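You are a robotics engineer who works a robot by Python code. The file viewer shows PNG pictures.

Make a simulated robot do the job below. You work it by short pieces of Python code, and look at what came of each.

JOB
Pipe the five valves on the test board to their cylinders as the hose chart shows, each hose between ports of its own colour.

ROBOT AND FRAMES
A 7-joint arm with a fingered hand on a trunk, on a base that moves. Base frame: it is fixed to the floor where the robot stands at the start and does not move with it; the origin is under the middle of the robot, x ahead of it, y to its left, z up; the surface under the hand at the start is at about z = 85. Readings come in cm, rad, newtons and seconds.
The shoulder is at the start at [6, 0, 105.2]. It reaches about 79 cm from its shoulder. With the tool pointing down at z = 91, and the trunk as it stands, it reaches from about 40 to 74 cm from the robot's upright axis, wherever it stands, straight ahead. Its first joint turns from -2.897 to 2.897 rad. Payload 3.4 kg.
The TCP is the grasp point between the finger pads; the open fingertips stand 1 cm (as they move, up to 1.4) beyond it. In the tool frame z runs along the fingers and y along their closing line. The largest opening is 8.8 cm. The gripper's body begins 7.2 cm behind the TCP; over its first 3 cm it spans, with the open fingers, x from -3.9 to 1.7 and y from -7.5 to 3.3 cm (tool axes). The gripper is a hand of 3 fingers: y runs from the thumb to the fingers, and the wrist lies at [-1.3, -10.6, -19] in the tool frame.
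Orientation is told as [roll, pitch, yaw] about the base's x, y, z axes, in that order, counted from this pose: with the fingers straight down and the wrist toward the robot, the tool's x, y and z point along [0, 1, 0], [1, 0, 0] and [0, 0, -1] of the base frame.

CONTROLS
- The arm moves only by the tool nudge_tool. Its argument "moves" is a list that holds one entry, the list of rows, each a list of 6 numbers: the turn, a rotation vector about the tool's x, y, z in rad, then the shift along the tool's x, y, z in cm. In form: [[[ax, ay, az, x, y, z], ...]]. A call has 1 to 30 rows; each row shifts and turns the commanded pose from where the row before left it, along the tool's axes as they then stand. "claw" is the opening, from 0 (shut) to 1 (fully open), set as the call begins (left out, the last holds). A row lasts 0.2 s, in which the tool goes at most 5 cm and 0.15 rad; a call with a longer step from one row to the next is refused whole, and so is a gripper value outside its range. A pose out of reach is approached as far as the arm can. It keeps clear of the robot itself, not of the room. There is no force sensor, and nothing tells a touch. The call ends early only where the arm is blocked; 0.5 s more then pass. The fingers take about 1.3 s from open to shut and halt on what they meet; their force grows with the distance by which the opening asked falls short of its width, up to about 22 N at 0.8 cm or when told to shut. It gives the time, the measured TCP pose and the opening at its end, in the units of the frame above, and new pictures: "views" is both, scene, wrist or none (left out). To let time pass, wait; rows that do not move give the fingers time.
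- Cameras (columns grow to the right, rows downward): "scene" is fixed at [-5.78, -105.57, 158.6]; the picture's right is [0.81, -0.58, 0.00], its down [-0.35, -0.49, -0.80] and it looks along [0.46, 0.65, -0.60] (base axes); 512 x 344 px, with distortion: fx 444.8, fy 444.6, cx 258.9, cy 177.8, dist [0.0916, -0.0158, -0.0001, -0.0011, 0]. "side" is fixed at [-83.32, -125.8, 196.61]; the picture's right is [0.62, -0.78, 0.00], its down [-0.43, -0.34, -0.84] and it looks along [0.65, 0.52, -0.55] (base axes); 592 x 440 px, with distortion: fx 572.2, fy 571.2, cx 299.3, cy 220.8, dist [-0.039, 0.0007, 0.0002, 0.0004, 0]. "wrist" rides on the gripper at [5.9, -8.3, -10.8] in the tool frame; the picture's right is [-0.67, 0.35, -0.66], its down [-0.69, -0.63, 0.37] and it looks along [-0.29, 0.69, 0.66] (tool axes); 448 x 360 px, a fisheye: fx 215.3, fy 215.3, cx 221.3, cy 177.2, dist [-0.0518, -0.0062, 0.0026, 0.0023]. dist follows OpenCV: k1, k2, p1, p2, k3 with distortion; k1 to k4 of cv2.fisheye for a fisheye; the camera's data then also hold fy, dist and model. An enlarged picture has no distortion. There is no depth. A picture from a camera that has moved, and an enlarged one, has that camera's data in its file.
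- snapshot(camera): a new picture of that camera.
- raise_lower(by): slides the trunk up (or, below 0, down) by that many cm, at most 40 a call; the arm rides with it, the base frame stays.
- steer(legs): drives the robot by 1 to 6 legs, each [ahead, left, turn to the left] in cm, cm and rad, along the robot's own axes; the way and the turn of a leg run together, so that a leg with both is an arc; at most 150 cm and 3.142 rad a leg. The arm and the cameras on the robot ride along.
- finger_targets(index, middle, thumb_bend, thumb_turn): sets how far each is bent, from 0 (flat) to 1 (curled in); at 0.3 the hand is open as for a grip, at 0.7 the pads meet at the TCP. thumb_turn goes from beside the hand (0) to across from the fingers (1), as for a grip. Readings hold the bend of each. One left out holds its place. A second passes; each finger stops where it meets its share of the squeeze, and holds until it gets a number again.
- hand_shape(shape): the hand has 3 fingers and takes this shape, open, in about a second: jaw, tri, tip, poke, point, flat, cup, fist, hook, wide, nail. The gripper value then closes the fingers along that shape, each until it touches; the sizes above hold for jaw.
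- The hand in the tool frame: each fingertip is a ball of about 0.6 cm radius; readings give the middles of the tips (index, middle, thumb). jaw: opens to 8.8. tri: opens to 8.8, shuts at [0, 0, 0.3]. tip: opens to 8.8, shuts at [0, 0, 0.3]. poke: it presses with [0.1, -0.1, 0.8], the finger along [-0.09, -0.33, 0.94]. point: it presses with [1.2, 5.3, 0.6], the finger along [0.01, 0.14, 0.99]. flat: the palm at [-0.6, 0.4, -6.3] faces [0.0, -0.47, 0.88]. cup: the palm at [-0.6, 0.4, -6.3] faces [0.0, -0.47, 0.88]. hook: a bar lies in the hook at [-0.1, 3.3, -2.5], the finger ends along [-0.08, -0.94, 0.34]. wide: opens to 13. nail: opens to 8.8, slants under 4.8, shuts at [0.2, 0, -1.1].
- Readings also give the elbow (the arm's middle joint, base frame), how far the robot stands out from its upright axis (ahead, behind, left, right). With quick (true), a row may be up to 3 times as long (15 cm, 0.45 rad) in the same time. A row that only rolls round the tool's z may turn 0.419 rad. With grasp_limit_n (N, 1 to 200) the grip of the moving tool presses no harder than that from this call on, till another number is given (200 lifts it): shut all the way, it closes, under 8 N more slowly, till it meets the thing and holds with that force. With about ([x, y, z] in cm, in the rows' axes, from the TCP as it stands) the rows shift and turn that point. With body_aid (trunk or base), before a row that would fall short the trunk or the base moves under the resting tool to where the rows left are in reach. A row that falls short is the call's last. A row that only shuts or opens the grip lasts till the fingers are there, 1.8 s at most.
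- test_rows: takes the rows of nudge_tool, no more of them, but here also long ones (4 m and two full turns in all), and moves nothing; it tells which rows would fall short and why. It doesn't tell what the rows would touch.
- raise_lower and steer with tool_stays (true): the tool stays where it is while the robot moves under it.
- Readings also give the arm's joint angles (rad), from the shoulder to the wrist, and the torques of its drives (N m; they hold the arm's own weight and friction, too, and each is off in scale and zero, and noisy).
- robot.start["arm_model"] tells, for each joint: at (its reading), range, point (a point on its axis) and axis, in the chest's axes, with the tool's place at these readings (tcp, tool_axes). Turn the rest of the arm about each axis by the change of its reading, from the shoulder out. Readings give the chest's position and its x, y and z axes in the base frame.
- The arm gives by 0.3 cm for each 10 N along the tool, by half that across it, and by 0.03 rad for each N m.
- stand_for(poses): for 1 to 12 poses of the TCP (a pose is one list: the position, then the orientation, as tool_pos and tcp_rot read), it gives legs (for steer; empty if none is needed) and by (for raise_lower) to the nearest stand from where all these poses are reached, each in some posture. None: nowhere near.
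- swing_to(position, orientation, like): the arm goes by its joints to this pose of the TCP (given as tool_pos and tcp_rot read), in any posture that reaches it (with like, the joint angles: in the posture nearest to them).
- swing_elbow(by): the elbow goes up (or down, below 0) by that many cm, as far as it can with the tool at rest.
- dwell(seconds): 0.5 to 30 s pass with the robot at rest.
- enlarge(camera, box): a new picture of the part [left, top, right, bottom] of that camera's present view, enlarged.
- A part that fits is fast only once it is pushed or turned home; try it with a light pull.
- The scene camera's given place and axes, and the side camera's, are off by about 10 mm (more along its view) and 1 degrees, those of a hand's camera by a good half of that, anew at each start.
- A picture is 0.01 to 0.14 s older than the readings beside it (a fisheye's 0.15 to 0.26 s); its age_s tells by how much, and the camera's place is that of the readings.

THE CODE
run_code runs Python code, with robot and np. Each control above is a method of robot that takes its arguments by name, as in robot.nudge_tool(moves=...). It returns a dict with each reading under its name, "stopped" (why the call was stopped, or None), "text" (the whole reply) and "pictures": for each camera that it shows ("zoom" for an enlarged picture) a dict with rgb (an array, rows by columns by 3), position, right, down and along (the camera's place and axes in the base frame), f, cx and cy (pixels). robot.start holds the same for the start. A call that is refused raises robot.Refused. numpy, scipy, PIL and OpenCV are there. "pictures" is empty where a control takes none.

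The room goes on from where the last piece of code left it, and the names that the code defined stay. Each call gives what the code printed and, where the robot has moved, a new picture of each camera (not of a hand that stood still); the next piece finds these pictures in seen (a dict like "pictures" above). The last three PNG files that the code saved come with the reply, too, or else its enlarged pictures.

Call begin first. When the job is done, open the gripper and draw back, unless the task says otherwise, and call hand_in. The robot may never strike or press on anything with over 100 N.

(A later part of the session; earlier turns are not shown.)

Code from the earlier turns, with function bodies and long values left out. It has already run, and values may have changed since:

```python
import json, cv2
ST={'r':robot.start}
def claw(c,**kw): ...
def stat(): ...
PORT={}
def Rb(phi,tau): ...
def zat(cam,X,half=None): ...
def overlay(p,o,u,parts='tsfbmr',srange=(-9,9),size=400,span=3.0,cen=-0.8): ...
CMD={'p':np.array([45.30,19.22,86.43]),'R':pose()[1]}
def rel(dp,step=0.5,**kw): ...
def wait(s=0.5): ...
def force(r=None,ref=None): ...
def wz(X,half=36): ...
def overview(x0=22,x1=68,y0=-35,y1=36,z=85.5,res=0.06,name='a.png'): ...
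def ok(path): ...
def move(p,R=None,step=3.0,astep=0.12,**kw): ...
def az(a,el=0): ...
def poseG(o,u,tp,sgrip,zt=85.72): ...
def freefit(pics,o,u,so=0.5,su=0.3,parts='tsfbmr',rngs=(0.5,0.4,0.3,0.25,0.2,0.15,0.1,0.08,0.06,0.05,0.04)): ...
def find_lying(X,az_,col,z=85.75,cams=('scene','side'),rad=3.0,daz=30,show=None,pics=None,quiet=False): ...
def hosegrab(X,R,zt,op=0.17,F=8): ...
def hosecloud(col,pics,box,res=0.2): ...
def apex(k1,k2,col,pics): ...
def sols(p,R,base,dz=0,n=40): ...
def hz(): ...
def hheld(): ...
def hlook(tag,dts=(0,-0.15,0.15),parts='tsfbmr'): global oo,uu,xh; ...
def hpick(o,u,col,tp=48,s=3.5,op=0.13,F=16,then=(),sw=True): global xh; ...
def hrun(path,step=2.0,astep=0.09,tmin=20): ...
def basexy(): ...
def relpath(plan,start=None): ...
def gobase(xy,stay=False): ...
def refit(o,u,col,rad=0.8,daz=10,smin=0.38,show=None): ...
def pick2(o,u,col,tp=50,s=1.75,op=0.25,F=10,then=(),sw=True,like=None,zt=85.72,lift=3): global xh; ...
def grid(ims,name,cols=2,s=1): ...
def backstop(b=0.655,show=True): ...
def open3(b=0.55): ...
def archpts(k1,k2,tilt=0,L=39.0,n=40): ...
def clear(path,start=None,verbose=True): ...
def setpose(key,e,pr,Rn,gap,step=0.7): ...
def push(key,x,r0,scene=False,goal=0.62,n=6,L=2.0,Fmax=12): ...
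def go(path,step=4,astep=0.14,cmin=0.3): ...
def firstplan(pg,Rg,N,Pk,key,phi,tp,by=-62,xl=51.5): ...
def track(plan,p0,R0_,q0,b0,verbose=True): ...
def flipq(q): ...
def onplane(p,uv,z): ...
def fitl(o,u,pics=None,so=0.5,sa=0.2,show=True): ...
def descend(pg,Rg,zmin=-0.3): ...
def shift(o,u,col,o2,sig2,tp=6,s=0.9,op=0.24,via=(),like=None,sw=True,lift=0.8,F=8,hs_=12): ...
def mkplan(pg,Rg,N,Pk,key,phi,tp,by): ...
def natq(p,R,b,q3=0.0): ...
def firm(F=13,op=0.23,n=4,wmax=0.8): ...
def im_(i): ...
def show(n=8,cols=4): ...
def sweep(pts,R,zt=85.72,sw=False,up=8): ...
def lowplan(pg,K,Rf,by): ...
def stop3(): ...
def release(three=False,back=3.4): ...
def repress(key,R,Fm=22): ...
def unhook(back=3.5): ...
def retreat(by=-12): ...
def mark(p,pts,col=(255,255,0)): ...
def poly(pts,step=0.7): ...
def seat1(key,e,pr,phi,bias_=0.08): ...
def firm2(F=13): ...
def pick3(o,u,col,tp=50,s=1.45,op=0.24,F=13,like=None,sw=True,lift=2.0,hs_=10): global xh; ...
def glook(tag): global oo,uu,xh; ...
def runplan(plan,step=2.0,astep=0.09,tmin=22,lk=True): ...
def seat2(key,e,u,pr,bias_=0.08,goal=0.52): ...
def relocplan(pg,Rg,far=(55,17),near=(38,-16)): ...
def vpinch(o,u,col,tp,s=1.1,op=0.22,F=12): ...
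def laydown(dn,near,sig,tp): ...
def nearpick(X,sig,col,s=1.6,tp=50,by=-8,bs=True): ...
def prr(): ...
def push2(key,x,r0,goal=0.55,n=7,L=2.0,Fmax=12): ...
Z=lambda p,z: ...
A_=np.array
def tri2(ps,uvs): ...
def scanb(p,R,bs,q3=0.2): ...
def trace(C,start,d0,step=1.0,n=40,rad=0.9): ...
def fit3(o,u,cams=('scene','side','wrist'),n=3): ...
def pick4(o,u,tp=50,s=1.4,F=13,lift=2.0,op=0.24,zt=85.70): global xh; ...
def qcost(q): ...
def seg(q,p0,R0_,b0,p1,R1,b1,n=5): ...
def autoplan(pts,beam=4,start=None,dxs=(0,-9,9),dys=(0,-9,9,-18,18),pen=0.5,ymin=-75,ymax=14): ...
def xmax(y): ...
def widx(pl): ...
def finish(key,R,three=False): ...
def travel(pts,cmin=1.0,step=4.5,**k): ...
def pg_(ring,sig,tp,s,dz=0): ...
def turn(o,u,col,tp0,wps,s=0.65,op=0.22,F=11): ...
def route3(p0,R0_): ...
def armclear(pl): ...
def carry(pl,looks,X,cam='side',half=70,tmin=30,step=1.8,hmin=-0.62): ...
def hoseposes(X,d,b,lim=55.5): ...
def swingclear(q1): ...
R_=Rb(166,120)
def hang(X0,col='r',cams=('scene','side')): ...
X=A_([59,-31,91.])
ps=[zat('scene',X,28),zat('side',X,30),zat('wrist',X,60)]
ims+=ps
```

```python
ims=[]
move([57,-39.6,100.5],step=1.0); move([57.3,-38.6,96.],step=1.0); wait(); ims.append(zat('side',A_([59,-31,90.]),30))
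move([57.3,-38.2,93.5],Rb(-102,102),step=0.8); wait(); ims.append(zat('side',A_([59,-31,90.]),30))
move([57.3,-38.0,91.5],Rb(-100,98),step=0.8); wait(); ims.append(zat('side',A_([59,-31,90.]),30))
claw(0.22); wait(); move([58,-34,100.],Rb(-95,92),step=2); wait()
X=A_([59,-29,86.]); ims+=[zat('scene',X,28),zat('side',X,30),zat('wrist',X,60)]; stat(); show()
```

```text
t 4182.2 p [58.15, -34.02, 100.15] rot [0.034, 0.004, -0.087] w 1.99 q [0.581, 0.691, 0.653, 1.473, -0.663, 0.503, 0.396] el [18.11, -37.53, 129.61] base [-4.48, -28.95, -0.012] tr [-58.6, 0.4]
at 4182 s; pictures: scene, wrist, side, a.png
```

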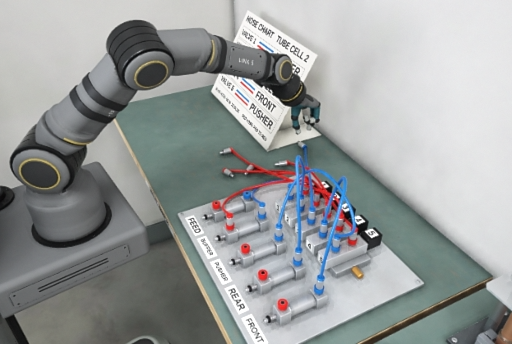

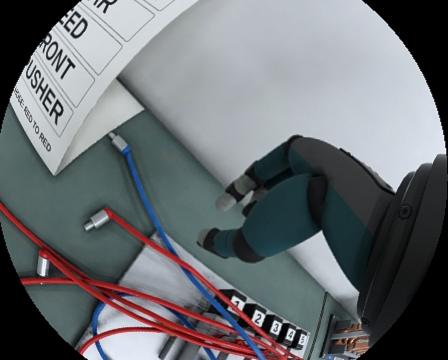

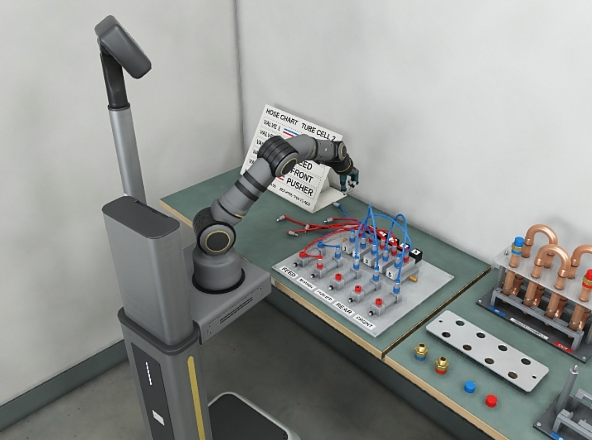

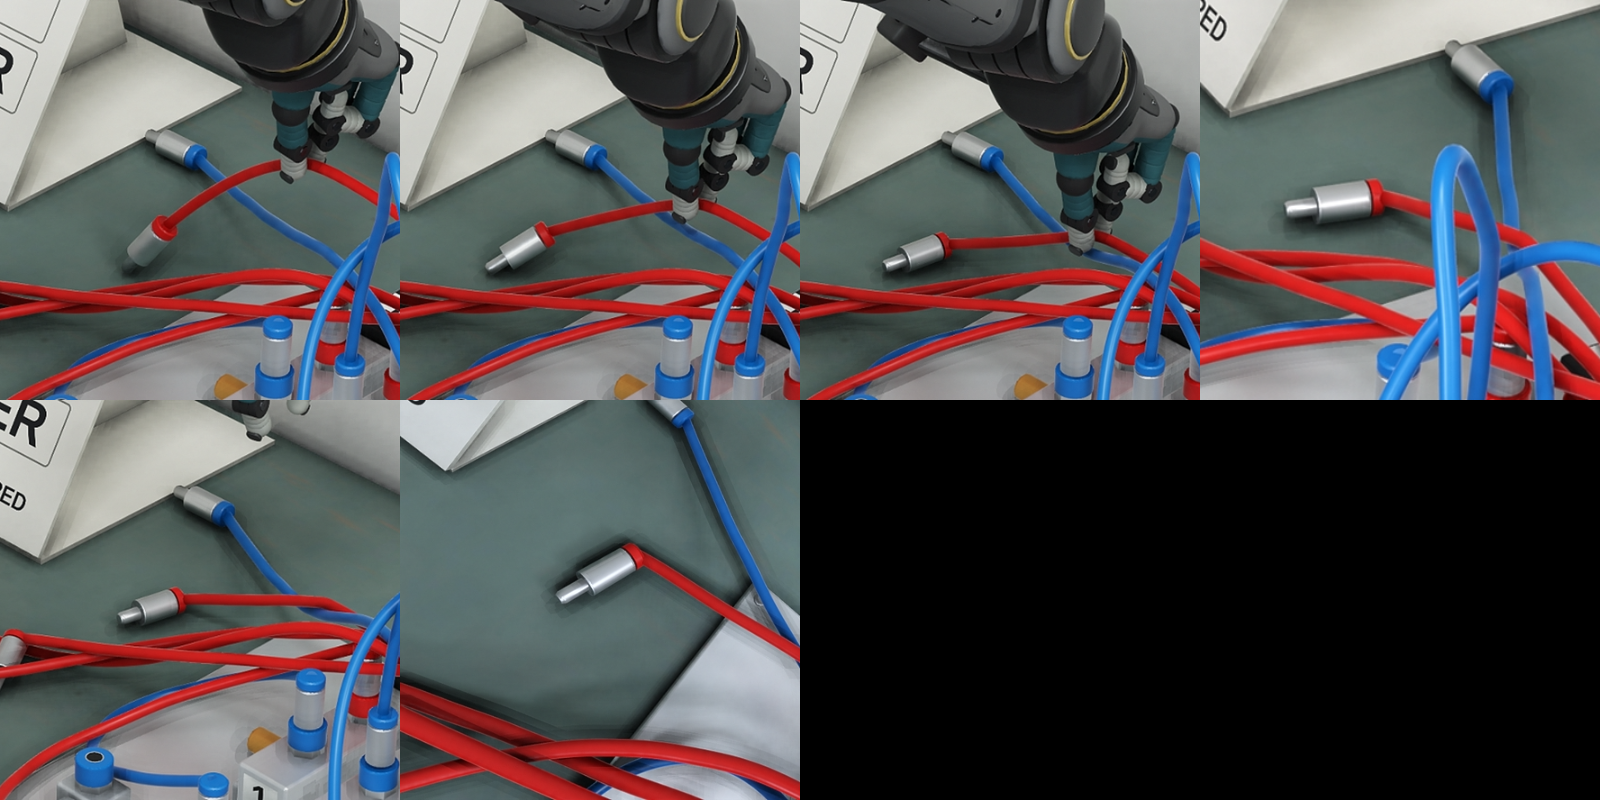

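```python
ims=[]
X=A_([53,-77,86.]); a=zat('scene',X,28); b_=zat('side',X,30)
overview(10,66,-92,-55,z=86.0,res=0.05,name='b.png')
grid([a['rgb'],cv2.resize(b_['rgb'],(int(b_['rgb'].shape[1]*a['rgb'].shape[0]/b_['rgb'].shape[0]),a['rgb'].shape[0]))],'a.png',2); print(a['rgb'].shape,b_['rgb'].shape)
```

```text
(346, 512, 3) (444, 592, 3)
at 4182 s; pictures: b.png, a.png
```

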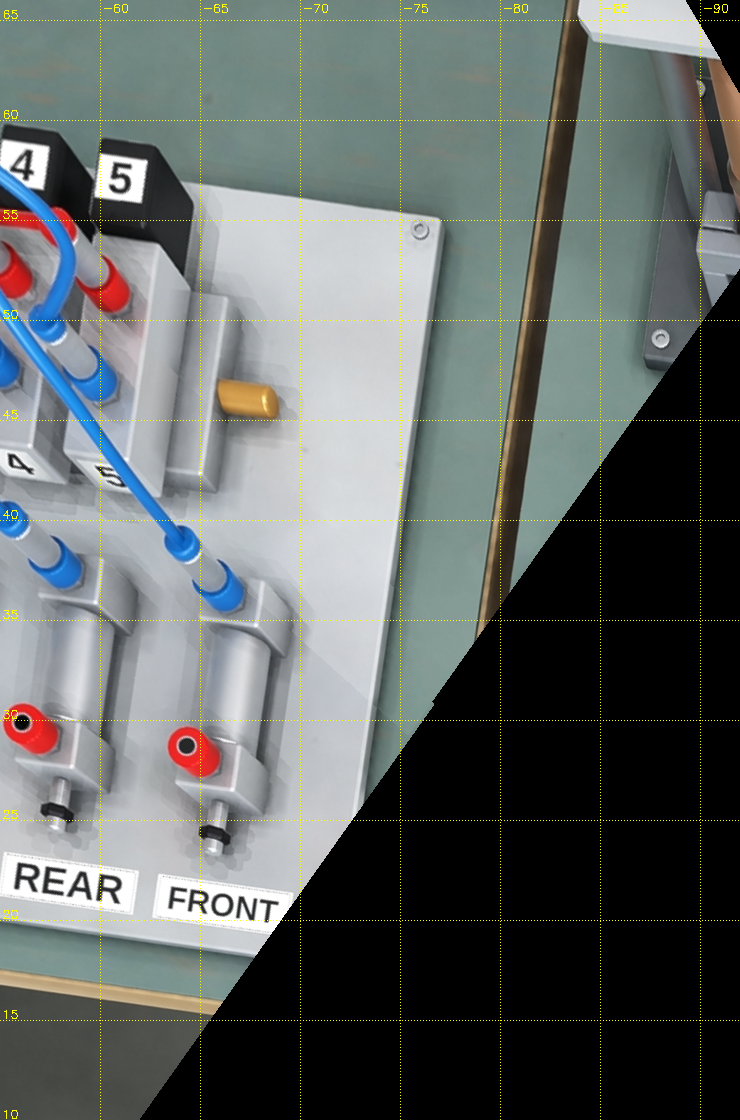

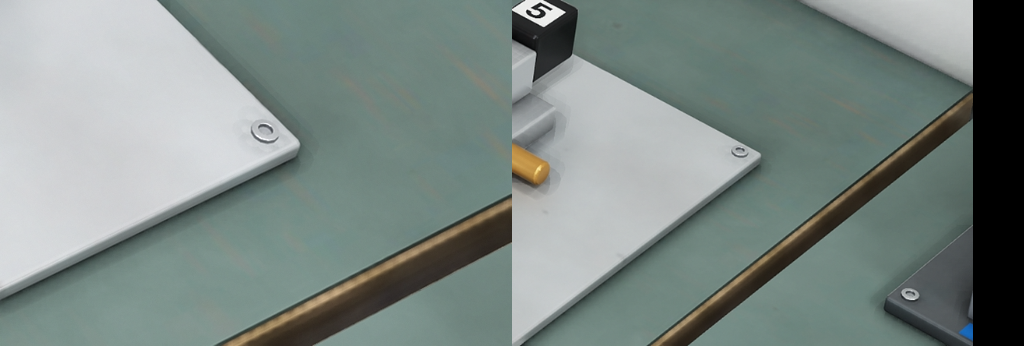

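```python
ims=[]
X=A_([57.5,-28.3,85.75]); o,u=find_lying(X,160,'r',rad=1.5,daz=14,pics=[zat('scene',X),zat('side',X)],show=ims)
ZB=86.35
def pgz(ring,sig,tp,s,dz=0,z=85.75):
    p,R=poseG(np.r_[ring[:2],z]+2.6*az(sig),az(sig),tp,s); return p+[0,0,dz],R
pg,Rg=poseG(o,u,-8,0.8)
pts=[(pg+[0,0,8],Rg),(pg,Rg),(pg+[0,-0.5,4],Rg),(A_([59,-38,99.]),Rb(-50,86)),(A_([60,-52,103.]),Rb(-70,88)),(A_([58,-65,102.]),Rb(-80,92)),(A_([52,-75,99.]),Rb(-80,100)),(A_([44,-74,93.]),Rb(-75,106)),pgz((41.5,-73),108,20,0.8,2.5,ZB),pgz((41.5,-73),108,20,0.8,0,ZB)]
clear(pts); pl=autoplan(pts,ymax=-15)
if pl: armclear(pl); track(pl,CMD['p'],CMD['R'],np.array(ST['r']['joint angles']),basexy())
```

```text
plug [ 56.42 -26.98  85.75] az 158.8 scores 4.1 0.39
clear [(0, 7.1, 'idx', 'chart'), (1, 3.0, 'cam', 'V1'), (2, 3.2, 'cam', 'V1'), (3, 5.5, 'tips', 'B3'), (4, 6.8, 'thb', 'B5'), (5, 4.5, 'cam', 'B4'), (6, 3.4, 'cam', 'B4'), (7, 5.1, 'cam', 'B4'), (8, 3.6, 'cam', 'B4'), (9, 3.1, 'cam', 'B4')]
plan cost 6.3 q [ 1.38  1.28  1.09  1.6  -0.49  0.65 -0.66] [(-7.7, -47.0), 1, 2, 3, 4, (-8.5, -56.0), 6, 7, 8, 9, 10, 11]
forearm clear (4.3, 2)
0 e 0.000 [ 0.04  0.81  0.48  1.2  -0.83  0.67  0.81]
1 e 0.000 [ 0.22  1.33  1.15  0.86 -0.73  0.86 -0.87]
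2 e 0.000 [ 0.2   1.49  1.12  0.82 -0.76  0.75 -0.94]
3 e 0.000 [ 0.23  1.4   1.13  0.87 -0.75  0.8  -0.91]
4 e 0.000 [ 0.43  1.11  1.03  1.04 -0.72  0.77 -0.4 ]
5 e 0.000 [ 0.15  1.16  0.96  0.84 -0.77  0.8  -0.27]
6 e 0.000 [ 0.4   1.01  0.91  0.96 -0.72  0.8  -0.08]
7 e 0.000 [ 0.7   1.    0.94  1.05 -0.64  0.77 -0.14]
8 e 0.000 [ 1.04  1.11  1.08  1.13 -0.51  0.82 -0.42]
9 e 0.000 [ 1.34  1.16  1.14  1.5  -0.48  0.72 -0.57]
10 e 0.000 [ 1.4   1.23  1.12  1.61 -0.48  0.68 -0.63]
11 e 0.000 [ 1.38  1.28  1.09  1.6  -0.5   0.65 -0.65]
at 4182 s; pictures: 7363_zoom.png, 7364_zoom.png
```

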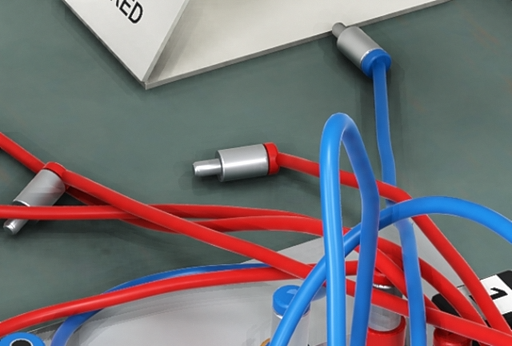

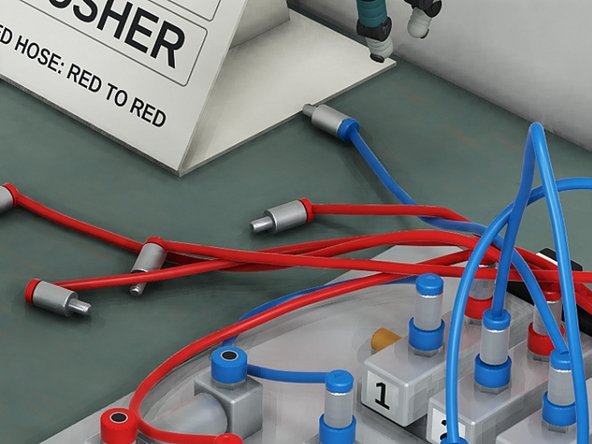

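```python
ims=[]
claw(0.22); runplan([(None,(-5,-33))]); go([(pg+[0,0,8],Rg)]); wait()
o,u,sc=refit(o,u,'r',rad=0.8,daz=12,smin=0.33,show=ims); pg,Rg=poseG(o,u,-8,0.95)
if sc>0.33 and ok([(pg,Rg)]):
    descend(pg,Rg,-0.15); firm2(15); rel([0,-0.3,2],step=0.6); wait(); ims.append(hz())
    pts=[(pg+[0,-0.8,5],Rg)]+pts[3:]
    pl=autoplan(pts,ymax=-15); W=widx(pl)
    def held():
        T_=np.array(ST['r']['fingertips']); return T_[0,1]-T_[2,1]
    if armclear(pl)>2:
        for k,s_ in enumerate(pl[:W[4]+1]):
            if not runplan([s_],step=1.8,astep=0.1,lk=False): break
            if k in W[1:]: ims.append(zat('side',A_([52,-58,96.]),60)); print(k,held())
            if held()<1.6: print('lost'); break
        ims.append(hz())
stat(); show()
```

```text
base [-5.17, -32.94, -0.014] None
  refit [ 56.29 -26.94] az 158.9 sc 0.66
  touch [(0.06, 1.3), (-0.02, 2.8)] tips [85.87 86.  ]
  light 0.82 firm 0.64 [[0.0, 1.03, 0.41], [0.02, -1.21, 0.35]]
plan cost 4.8 q [ 1.39  1.33  1.09  1.43 -0.46  0.78 -0.77] [0, (-8.3, -50.9), 2, 3, 4, 5, 6, 7, 8]
forearm clear (4.2, 2)
base [-8.3, -50.55, -0.009] None
2 2.15
3 1.9300000000000002
4 2.0
5 2.0
t 4211.9 p [51.75, -74.98, 98.97] rot [0.175, 0.001, 0.177] w 0.61 q [1.031, 1.173, 1.054, 0.93, -0.452, 0.946, -0.571] el [13.08, -70.75, 120.1] base [-8.3, -50.53, -0.009] tr [-58.4, 0.6]
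at 4212 s; pictures: scene, wrist, side, a.png
```

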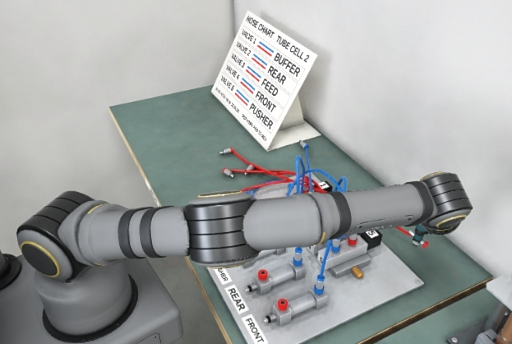

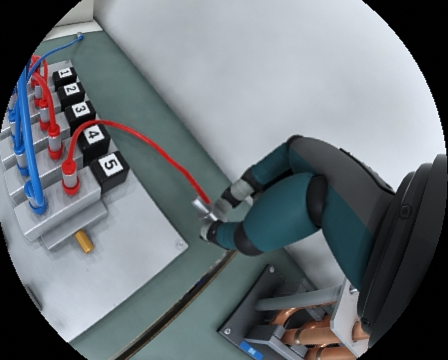

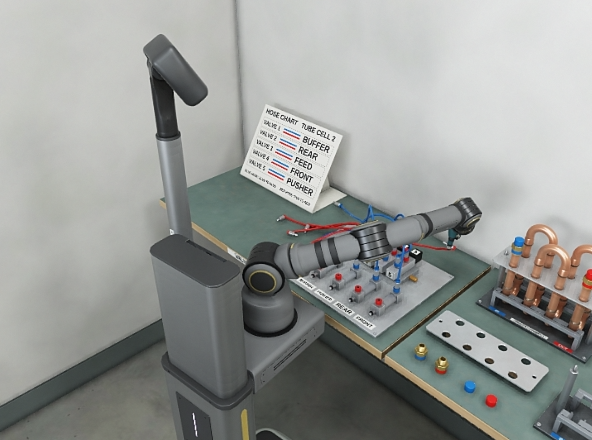

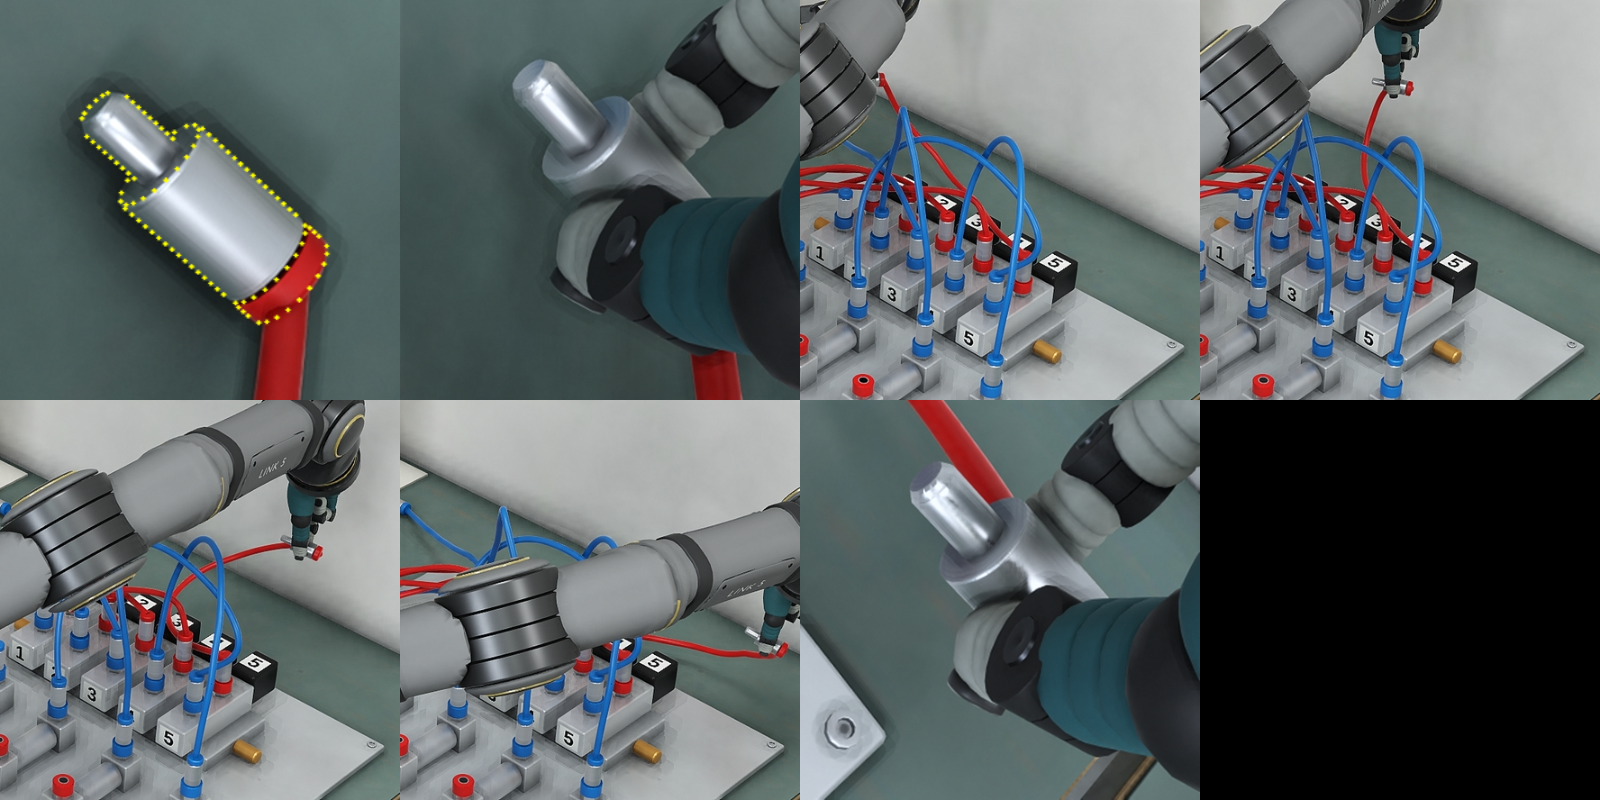

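```python
ims=[]
rest=pl[W[4]+1:]
runplan(rest[:-1],step=1.5,astep=0.1,lk=False); wait(); ims.append(hz()); ims.append(zat('side',A_([44,-72,90.]),40)); ims.append(zat('scene',A_([44,-72,90.]),40)); print(held()); stat(); show()
```

```text
2.03
t 4215.8 p [40.82, -71.44, 89.11] rot [0.353, -0.002, 0.315] w 0.61 q [1.415, 1.272, 1.11, 1.457, -0.426, 0.81, -0.754] el [4.84, -75.52, 117.66] base [-8.3, -50.53, -0.009] tr [-58.4, 0.6]
at 4216 s; pictures: scene, wrist, side, a.png
```

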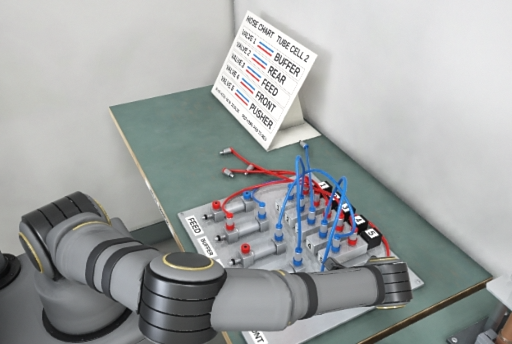

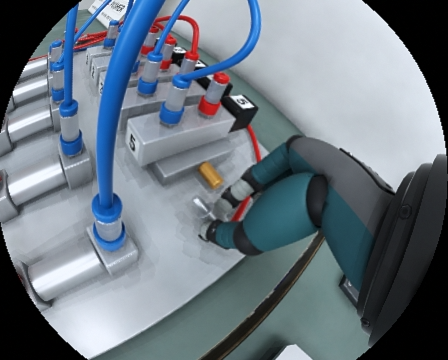

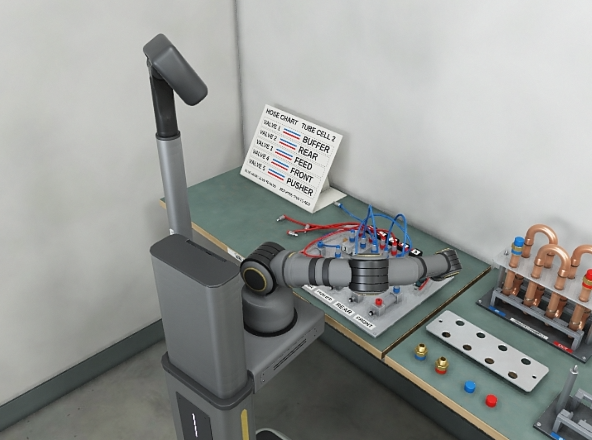

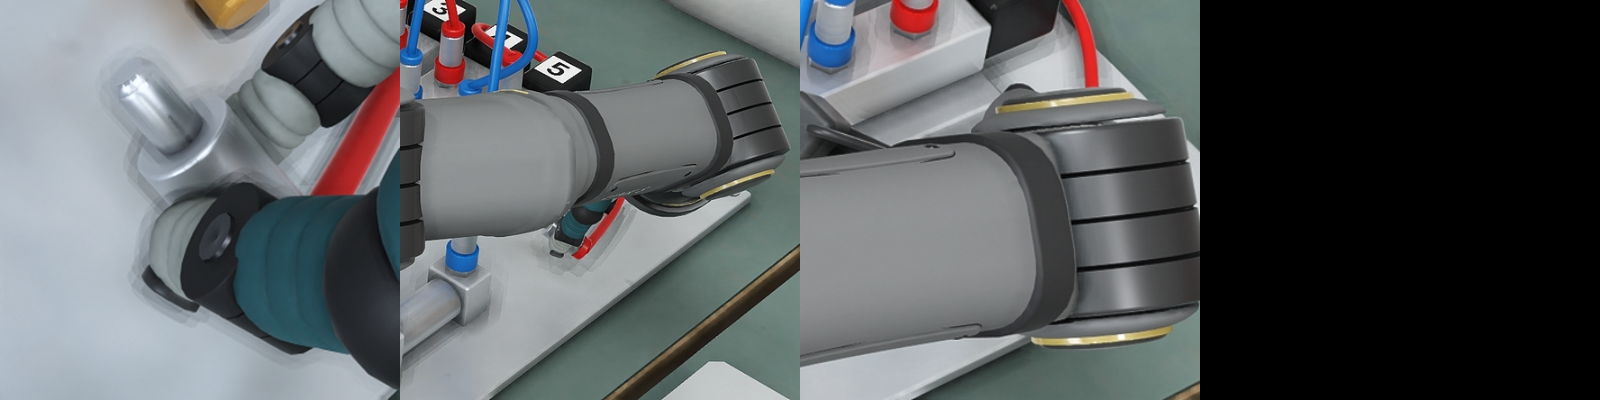

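```python
ims=[]
pd,Rd=pts[-1]; r0=move(pd+[0,0,1.6],Rd,step=0.5)
for z in (1.2,0.9,0.7,0.5,0.3,0.15):
    r=move(pd+[0,0,z],Rd,step=0.25); f=force(r,r0); print(z,f.round(1))
    if f[2]>4.5: break
ims.append(hz()); claw(0.25); wait(); ims.append(hz()); rel([0,-1.5,5],step=1.5); rel([0,-1.5,3],step=1.5); wait(1.0)
X=A_([41,-71.5,ZB]); ims.append(zat('wrist',X,50)); stat(); show()
```

```text
1.2 [-0.5  0.   0.6]
0.9 [-0.5 -0.   0.7]
0.7 [0.2 2.1 2.5]
0.5 [-1.7  2.9  6.9]
t 4224.8 p [40.96, -74.52, 95.22] rot [0.353, -0.002, 0.315] w 2.09 q [1.421, 1.194, 1.161, 1.339, -0.361, 0.977, -0.759] el [4.61, -74.87, 119.71] base [-8.3, -50.53, -0.009] tr [-58.4, 0.6]
at 4225 s; pictures: scene, wrist, side, a.png
```

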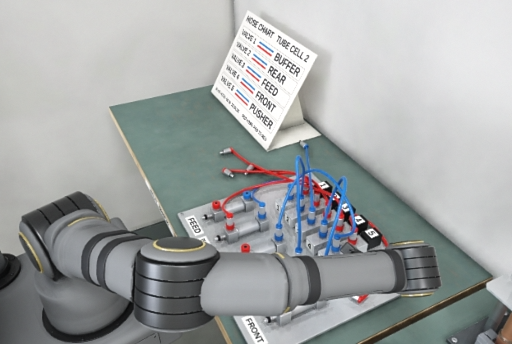

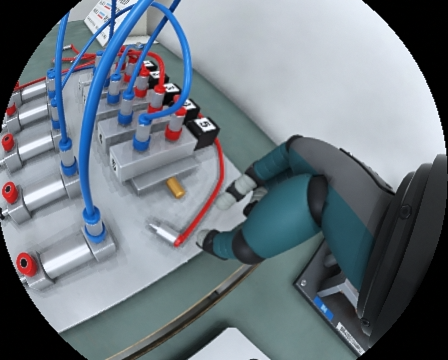

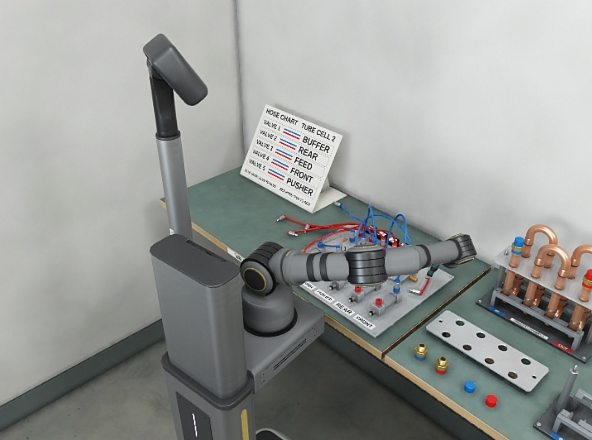

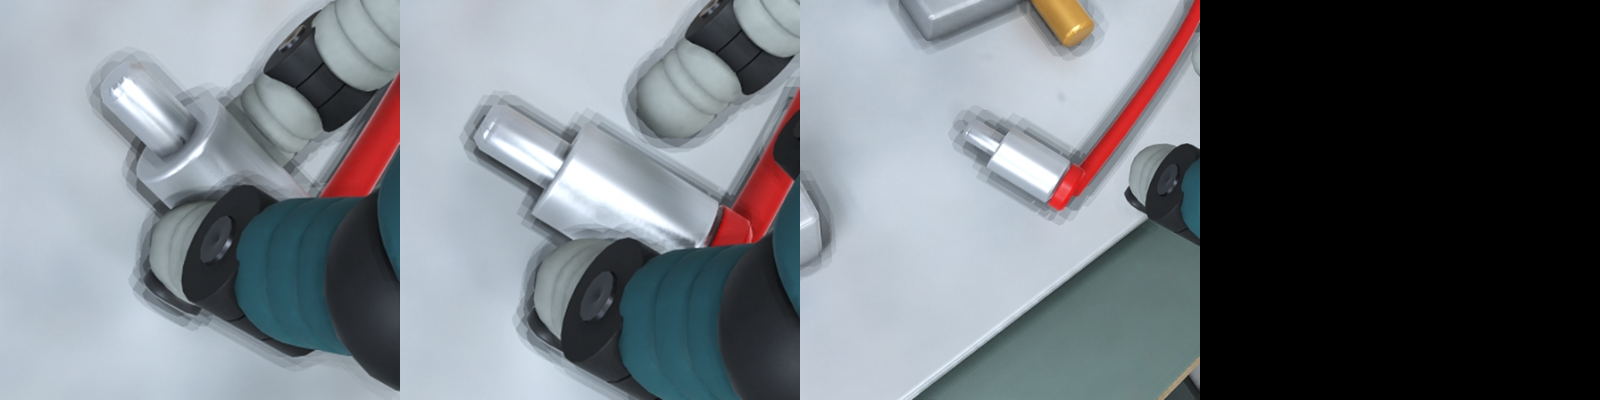

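```python
ims=[]
pwA=wz(A_([41,-71.5,ZB]))
o,u=find_lying(A_([41,-72,ZB]),108,'r',z=ZB,rad=1.2,daz=14,pics=[pwA],show=ims); o[2]=ZB
pg,Rg=poseG(o,u,52,1.3,85.70)
def route3(p0,R0_): return [(p0+[0,-0.5,3],R0_),(A_([39,-76,95.]),Rb(-68,120)),(A_([33,-76,99.]),Rb(-60,85)),(A_([26,-71,99.]),Rb(-60,58)),(A_([25,-62,98.]),Rb(-70,52)),(A_([27.5,-54,97.]),Rb(-80,50)),(PORT['cr3']+[0,0,5.5],Rb(-80,50)),(PORT['cr3']+[0,0,2],Rb(-80,48))]
pts=[(pg+[0,0,8],Rg),(pg,Rg)]+route3(pg,Rg)
clear(pts); pl=autoplan(pts,ymax=-15); W=widx(pl)
if armclear(pl)>2:
    track(pl,CMD['p'],CMD['R'],np.array(ST['r']['joint angles']),basexy())
    print(runplan(pl[:W[1]],step=3,astep=0.14,lk=False)); wait(); stat()
    pwB=wz(o-0.8*u); r=freefit([pwB,zat('side',o),pwA],o,u,so=0.8,su=0.1); print(r); ims+=[overlay(p,r[0],r[1],size=400) for p in (pwB,pwA)]
    print(refit(o,u,'r',smin=0.2,show=ims))
show()
```

```text
plug [ 40.57 -70.39  86.35] az 106.8 scores 4.0 0.53
clear [(0, 5.6, 'tips', 'B4'), (1, 5.6, 'tips', 'B4'), (2, 6.8, 'tips', 'B4'), (3, 6.4, 'tips', 'B4'), (4, 5.4, 'idx', 'B4'), (5, 3.6, 'idx', 'B4'), (6, 5.4, 'idx', 'B2'), (7, 5.9, 'idx', 'B2'), (8, 5.3, 'idx', 'B5'), (9, 3.7, 'knk', 'V1')]
plan cost 8.0 q [-0.41  0.63  0.01  1.86 -1.59  0.72  1.32] [0, (-17.3, -68.5), 2, 3, 4, (-26.3, -75.0), 6, (-35.3, -75.0), 8, 9, 10, (-26.3, -57.0), 12, 13]
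forearm clear (14.5, 13)
0 e 0.000 [ 1.24  1.49  1.16  0.88 -0.16  1.41 -0.65]
1 e 0.000 [ 1.    1.44  1.18  1.17 -0.14  0.95 -0.45]
2 e 0.000 [ 0.94  1.62  1.13  1.04 -0.17  0.94 -0.58]
3 e 0.000 [ 0.97  1.55  1.15  1.08 -0.16  0.95 -0.53]
4 e 0.000 [ 1.09  1.22  1.14  1.35 -0.3   0.86 -0.53]
5 e 0.000 [ 0.65  1.36  1.09  0.82 -0.32  0.97 -0.46]
6 e 0.000 [ 0.83  0.77  0.98  1.61 -0.57  0.49 -0.32]
7 e 0.000 [ 0.52  1.08  0.91  1.   -0.62  0.74 -0.43]
8 e 0.000 [-0.02  0.51  0.18  1.74 -1.28  0.26  0.58]
9 e 0.000 [-0.35  0.65  0.15  1.58 -1.37  0.67  0.9 ]
10 e 0.000 [-0.51  1.03  0.2   0.97 -1.22  1.05  0.77]
11 e 0.000 [-0.32  0.44  0.03  1.98 -1.54  0.66  1.2 ]
12 e 0.000 [-0.36  0.53  0.06  1.88 -1.5   0.71  1.19]
13 e 0.000 [-0.39  0.63  0.03  1.86 -1.6   0.73  1.32]
base [-17.05, -68.41, -0.011] None
True
t 4231.4 p [40.87, -71.97, 94.49] rot [0.904, 0.002, 0.296] w 2.09 q [1.012, 1.456, 1.203, 1.168, -0.178, 0.953, -0.436] el [5.12, -89.36, 113.35] base [-17.04, -68.4, -0.011] tr [-58.8, 0.2]
(array([ 40.36, -70.49,  86.55]), array([-0.27,  0.96, -0.07]), np.float64(0.2745645145600623))
  refit [ 40.41 -70.33] az 107.2 sc 0.56
(array([ 40.41, -70.33,  86.35]), array([-0.3 ,  0.96,  0.  ]), np.float64(0.5604127501170257))
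at 4231 s; pictures: scene, wrist, side, a.png
```

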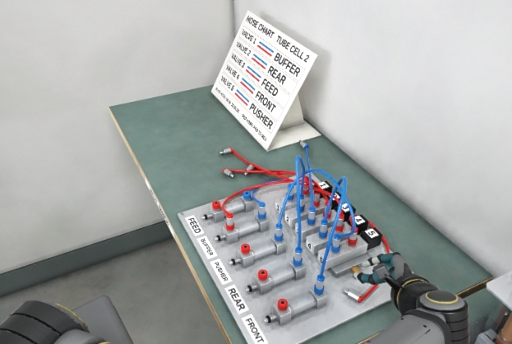

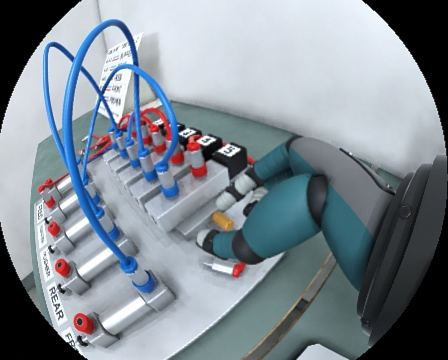

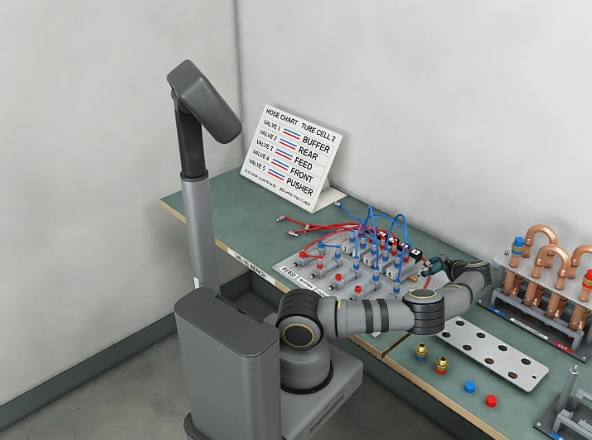

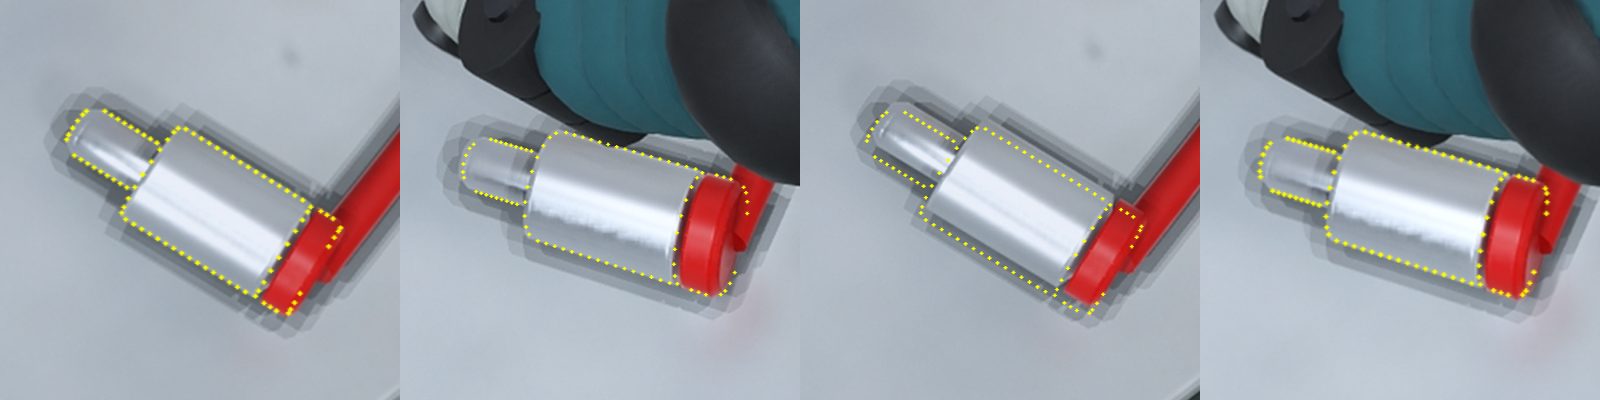

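```python
ims=[]
o,u,sc=refit(A_([40.4,-70.35,86.45]),az(107),'r',smin=0.3); o[2]=86.45
print(pick4(o,u,52,1.25,F=16,op=0.23,lift=1.5)); stat(); show()
```

```text
refit [ 40.38 -70.39] az 107.2 sc 0.57
  touch [(0.06, 0.2), (-0.02, 3.5)] tips [86.5  86.56]
  light 1.53 firm 1.3 [[0.05, 1.12, 0.2], [0.0, -1.07, 0.15]]
lift h,s [-0.28  1.47] tau,psi [52.  0.] sc 0.38 w 1.3
True
t 4243.5 p [40.9, -71.79, 88.04] rot [0.904, 0.001, 0.295] w 1.3 q [0.963, 1.585, 1.147, 1.077, -0.182, 0.934, -0.546] el [6.14, -88.68, 109.48] base [-17.04, -68.4, -0.011] tr [-58.8, 0.2]
at 4244 s; pictures: scene, wrist, side, a.png
```

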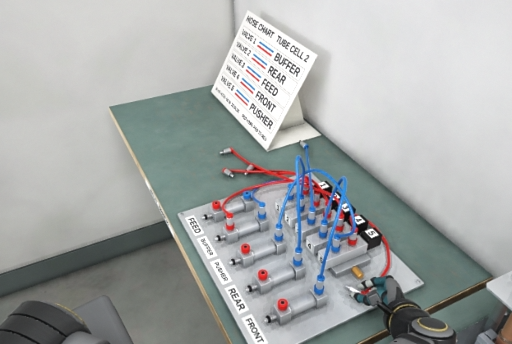

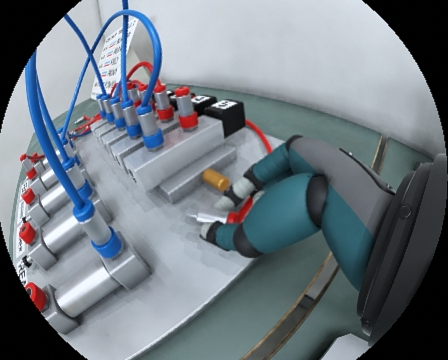

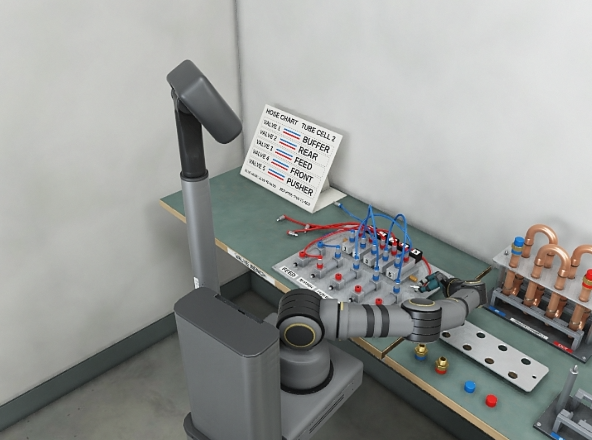

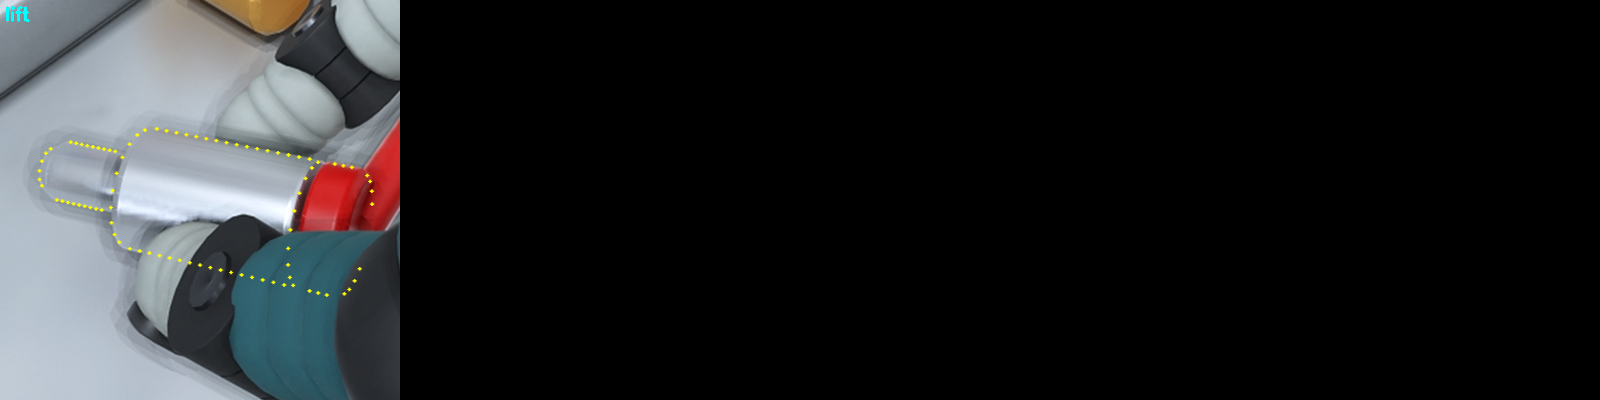

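```python
ims=[]
rel([0,0,-0.9],step=0.5)
for F in (18,22,200):
    claw(0.0,grasp_limit_n=F); wait(0.8); print(F,ST['r']['width'],ST['r']['fingertips'],ST['r']['bend'])
    if ST['r']['width']<0.8: break
print(ST['r']['text'][:400]); glook('sq'); show()
```

```text
18 1.05 [[0.02, 1.06, 0.35], [-0.7, -0.19, -4.96], [0.07, -1.0, 0.25]] [0.64, 1.0, 0.65, 1.0]
22 1.03 [[-0.01, 1.05, 0.29], [-0.7, -0.19, -4.96], [0.13, -1.01, 0.24]] [0.65, 1.0, 0.65, 1.0]
200 1.03 [[-0.01, 1.05, 0.29], [-0.7, -0.19, -4.96], [0.13, -1.01, 0.24]] [0.65, 1.0, 0.65, 1.0]
time_s: 4248.3
tool_pos: [40.85, -71.81, 87.1]
tcp_rot: [0.906, 0.003, 0.294]
width: 1.03
shape: tip
bend: [0.65, 1.0, 0.65, 1.0]
fingertips: [[-0.01, 1.05, 0.29], [-0.7, -0.19, -4.96], [0.13, -1.01, 0.24]]
joint angles: [0.955, 1.606, 1.141, 1.056, -0.182, 0.934, -0.562]
joint torques: [0.21, -13.16, 6.31, -0.85, 0.88, 0.07, -0.03]
elbow: [6.31, -88.31, 109.27]
trunk travel left (down, up): [-58.
sq h,s [-0.29  1.51] tau,psi [52. -1.] sc 0.44 w 1.03
at 4248 s; pictures: scene, wrist, side, a.png
```

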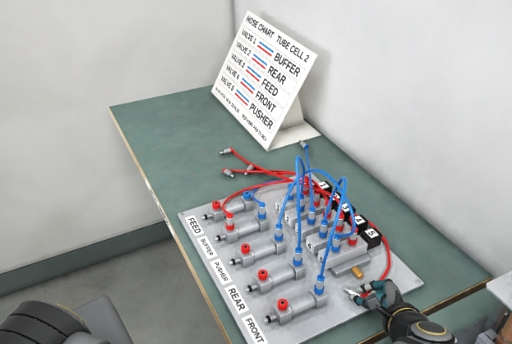

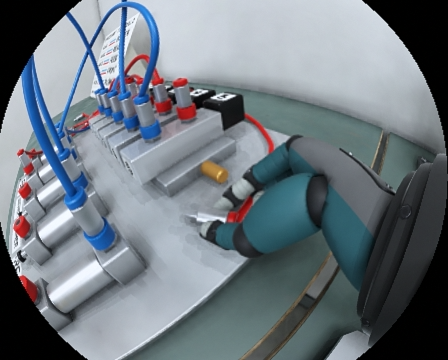

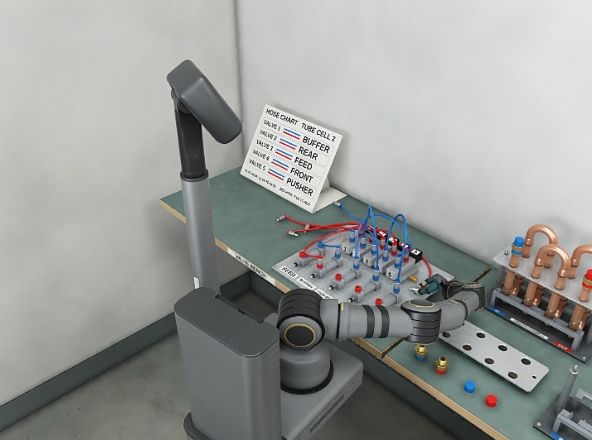

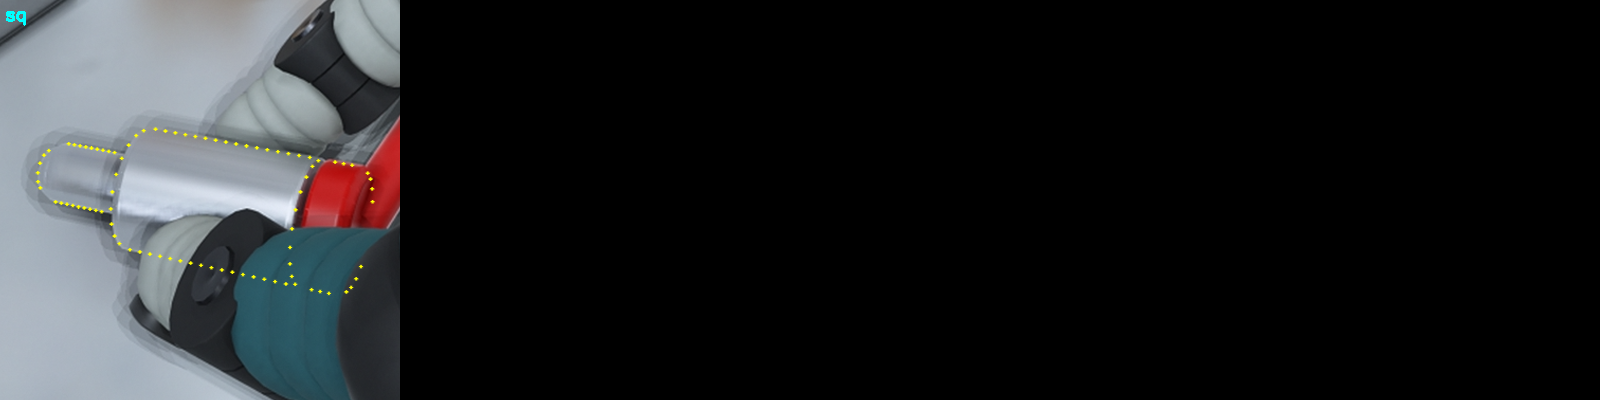

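```python
ims=[]
pts=[(CMD['p']+[0,-0.8,4],CMD['R']),(A_([41,-76,98.]),Rb(-68,120)),(A_([36,-77,101.]),Rb(-60,90)),(A_([28,-73,100.]),Rb(-60,62)),(A_([25,-63,98.5]),Rb(-70,53)),(A_([27.5,-54,97.]),Rb(-80,50)),(PORT['cr3']+[0,0,5.5],Rb(-80,50)),(PORT['cr3']+[0,0,2],Rb(-80,48))]
clear(pts); pl=autoplan(pts,ymax=-15,pen=1.2); W=widx(pl)
if armclear(pl)>2:
    print(carry(pl[:W[3]+1],W[1:4],(44,-66,96),cam='scene',half=70,step=1.8,tmin=42,hmin=-0.5)); stat(); show()
```

```text
clear [(0, 6.2, 'tips', 'B4'), (1, 6.2, 'tips', 'B4'), (2, 7.7, 'idx', 'B4'), (3, 4.1, 'idx', 'B4'), (4, 4.5, 'idx', 'B4'), (5, 5.5, 'idx', 'B2'), (6, 5.3, 'idx', 'B5'), (7, 3.7, 'knk', 'V1')]
plan cost 8.9 q [-0.57  0.96  0.29  1.31 -1.39  1.13  1.1 ] [0, 1, 2, (-26.0, -75.0), 4, 5, 6, 7, 8]
forearm clear (14.5, 8)
w1 h,s [-0.28  1.39] tau,psi [45. -8.] sc 0.45 w 0.96
w2 h,s [0.26 1.23] tau,psi [46.  3.] sc 0.16 w 0.02
grip changed 2
False
t 4253.9 p [36.04, -77.0, 100.88] rot [0.002, -0.005, 0.52] w 0.02 q [1.274, 0.808, 1.243, 1.751, -0.473, 0.614, -0.553] el [-2.61, -86.56, 128.73] base [-17.04, -68.4, -0.011] tr [-58.8, 0.2]
at 4254 s; pictures: scene, wrist, side, a.png
```

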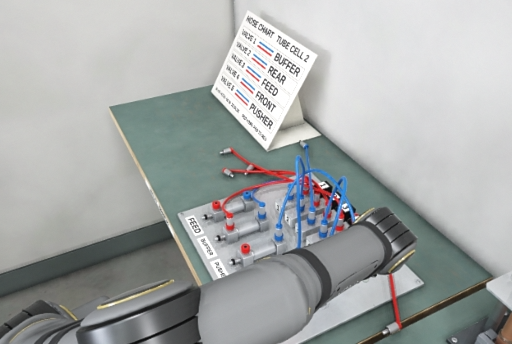

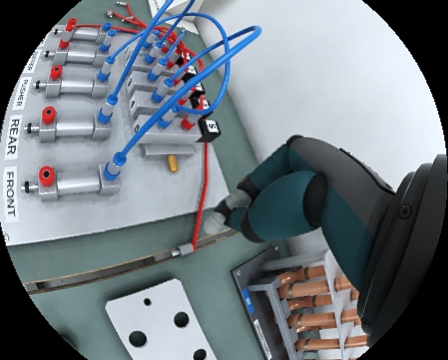

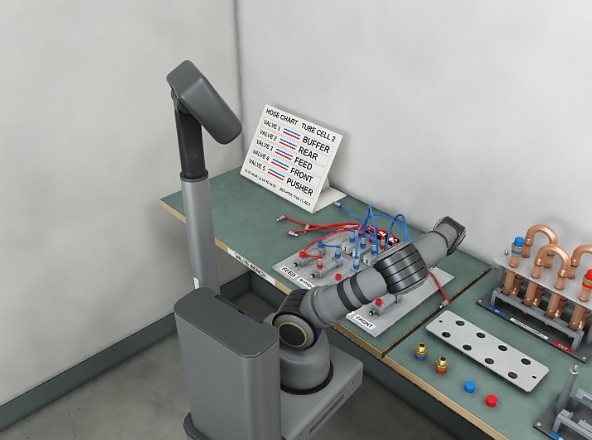

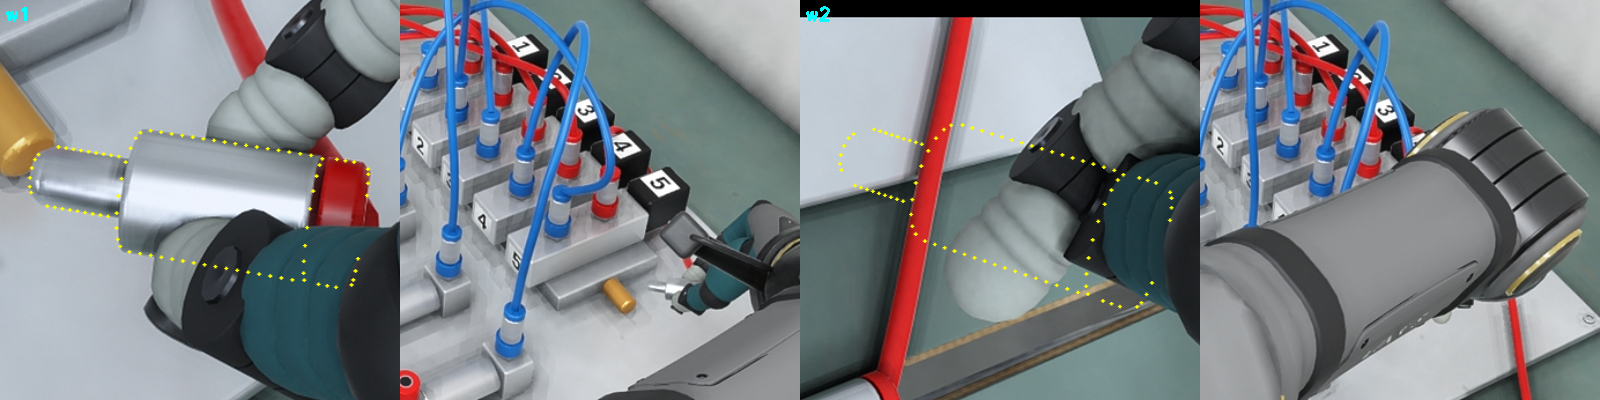

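```python
ims=[]
claw(0.25,grasp_limit_n=13); wait(1.0); print(ST['r']['fingertips'])
print(travel([(A_([46,-76,106.]),Rb(-50,80)),(A_([56,-70,107.]),Rb(-60,70))],ymax=-40)); wait(); stat()
X=A_([54,-64,90.]); ims+=[zat('wrist',X,50),zat('wrist',A_([52,-68,87.]),90)]
print(travel([(A_([46,-72,116.]),Rb(-30,70)),(A_([30,-50,122.]),Rb(-20,70))],ymax=-40)); wait()
ims+=[zat('scene',X,28),zat('side',X,30),zat('scene',A_([42,-80,86.]),28),zat('side',A_([42,-80,86.]),30)]; show(cols=3)
```

```text
[[0.04, 1.73, 0.38], [-0.68, -0.27, -4.05], [0.02, -1.82, 0.16]]
plan cost 1.6 q [ 0.4   0.73  0.82  1.28 -0.83  0.67 -0.08] [0, (-9.7, -75.0), 2]
base [-9.36, -75.51, -0.01] None
True
t 4262.5 p [56.26, -70.12, 107.08] rot [-0.351, 0.002, 0.521] w 2.3 q [0.403, 0.74, 0.826, 1.267, -0.843, 0.679, -0.077] el [14.98, -80.74, 129.23] base [-9.36, -75.5, -0.01] tr [-58.8, 0.2]
plan cost 2.5 q [ 0.61  0.44  1.46  1.43 -0.43  0.93 -0.56] [0, (-18.4, -75.0), 2]
base [-18.89, -74.79, -0.01] None
True
at 4269 s; pictures: scene, wrist, side, a.png
```

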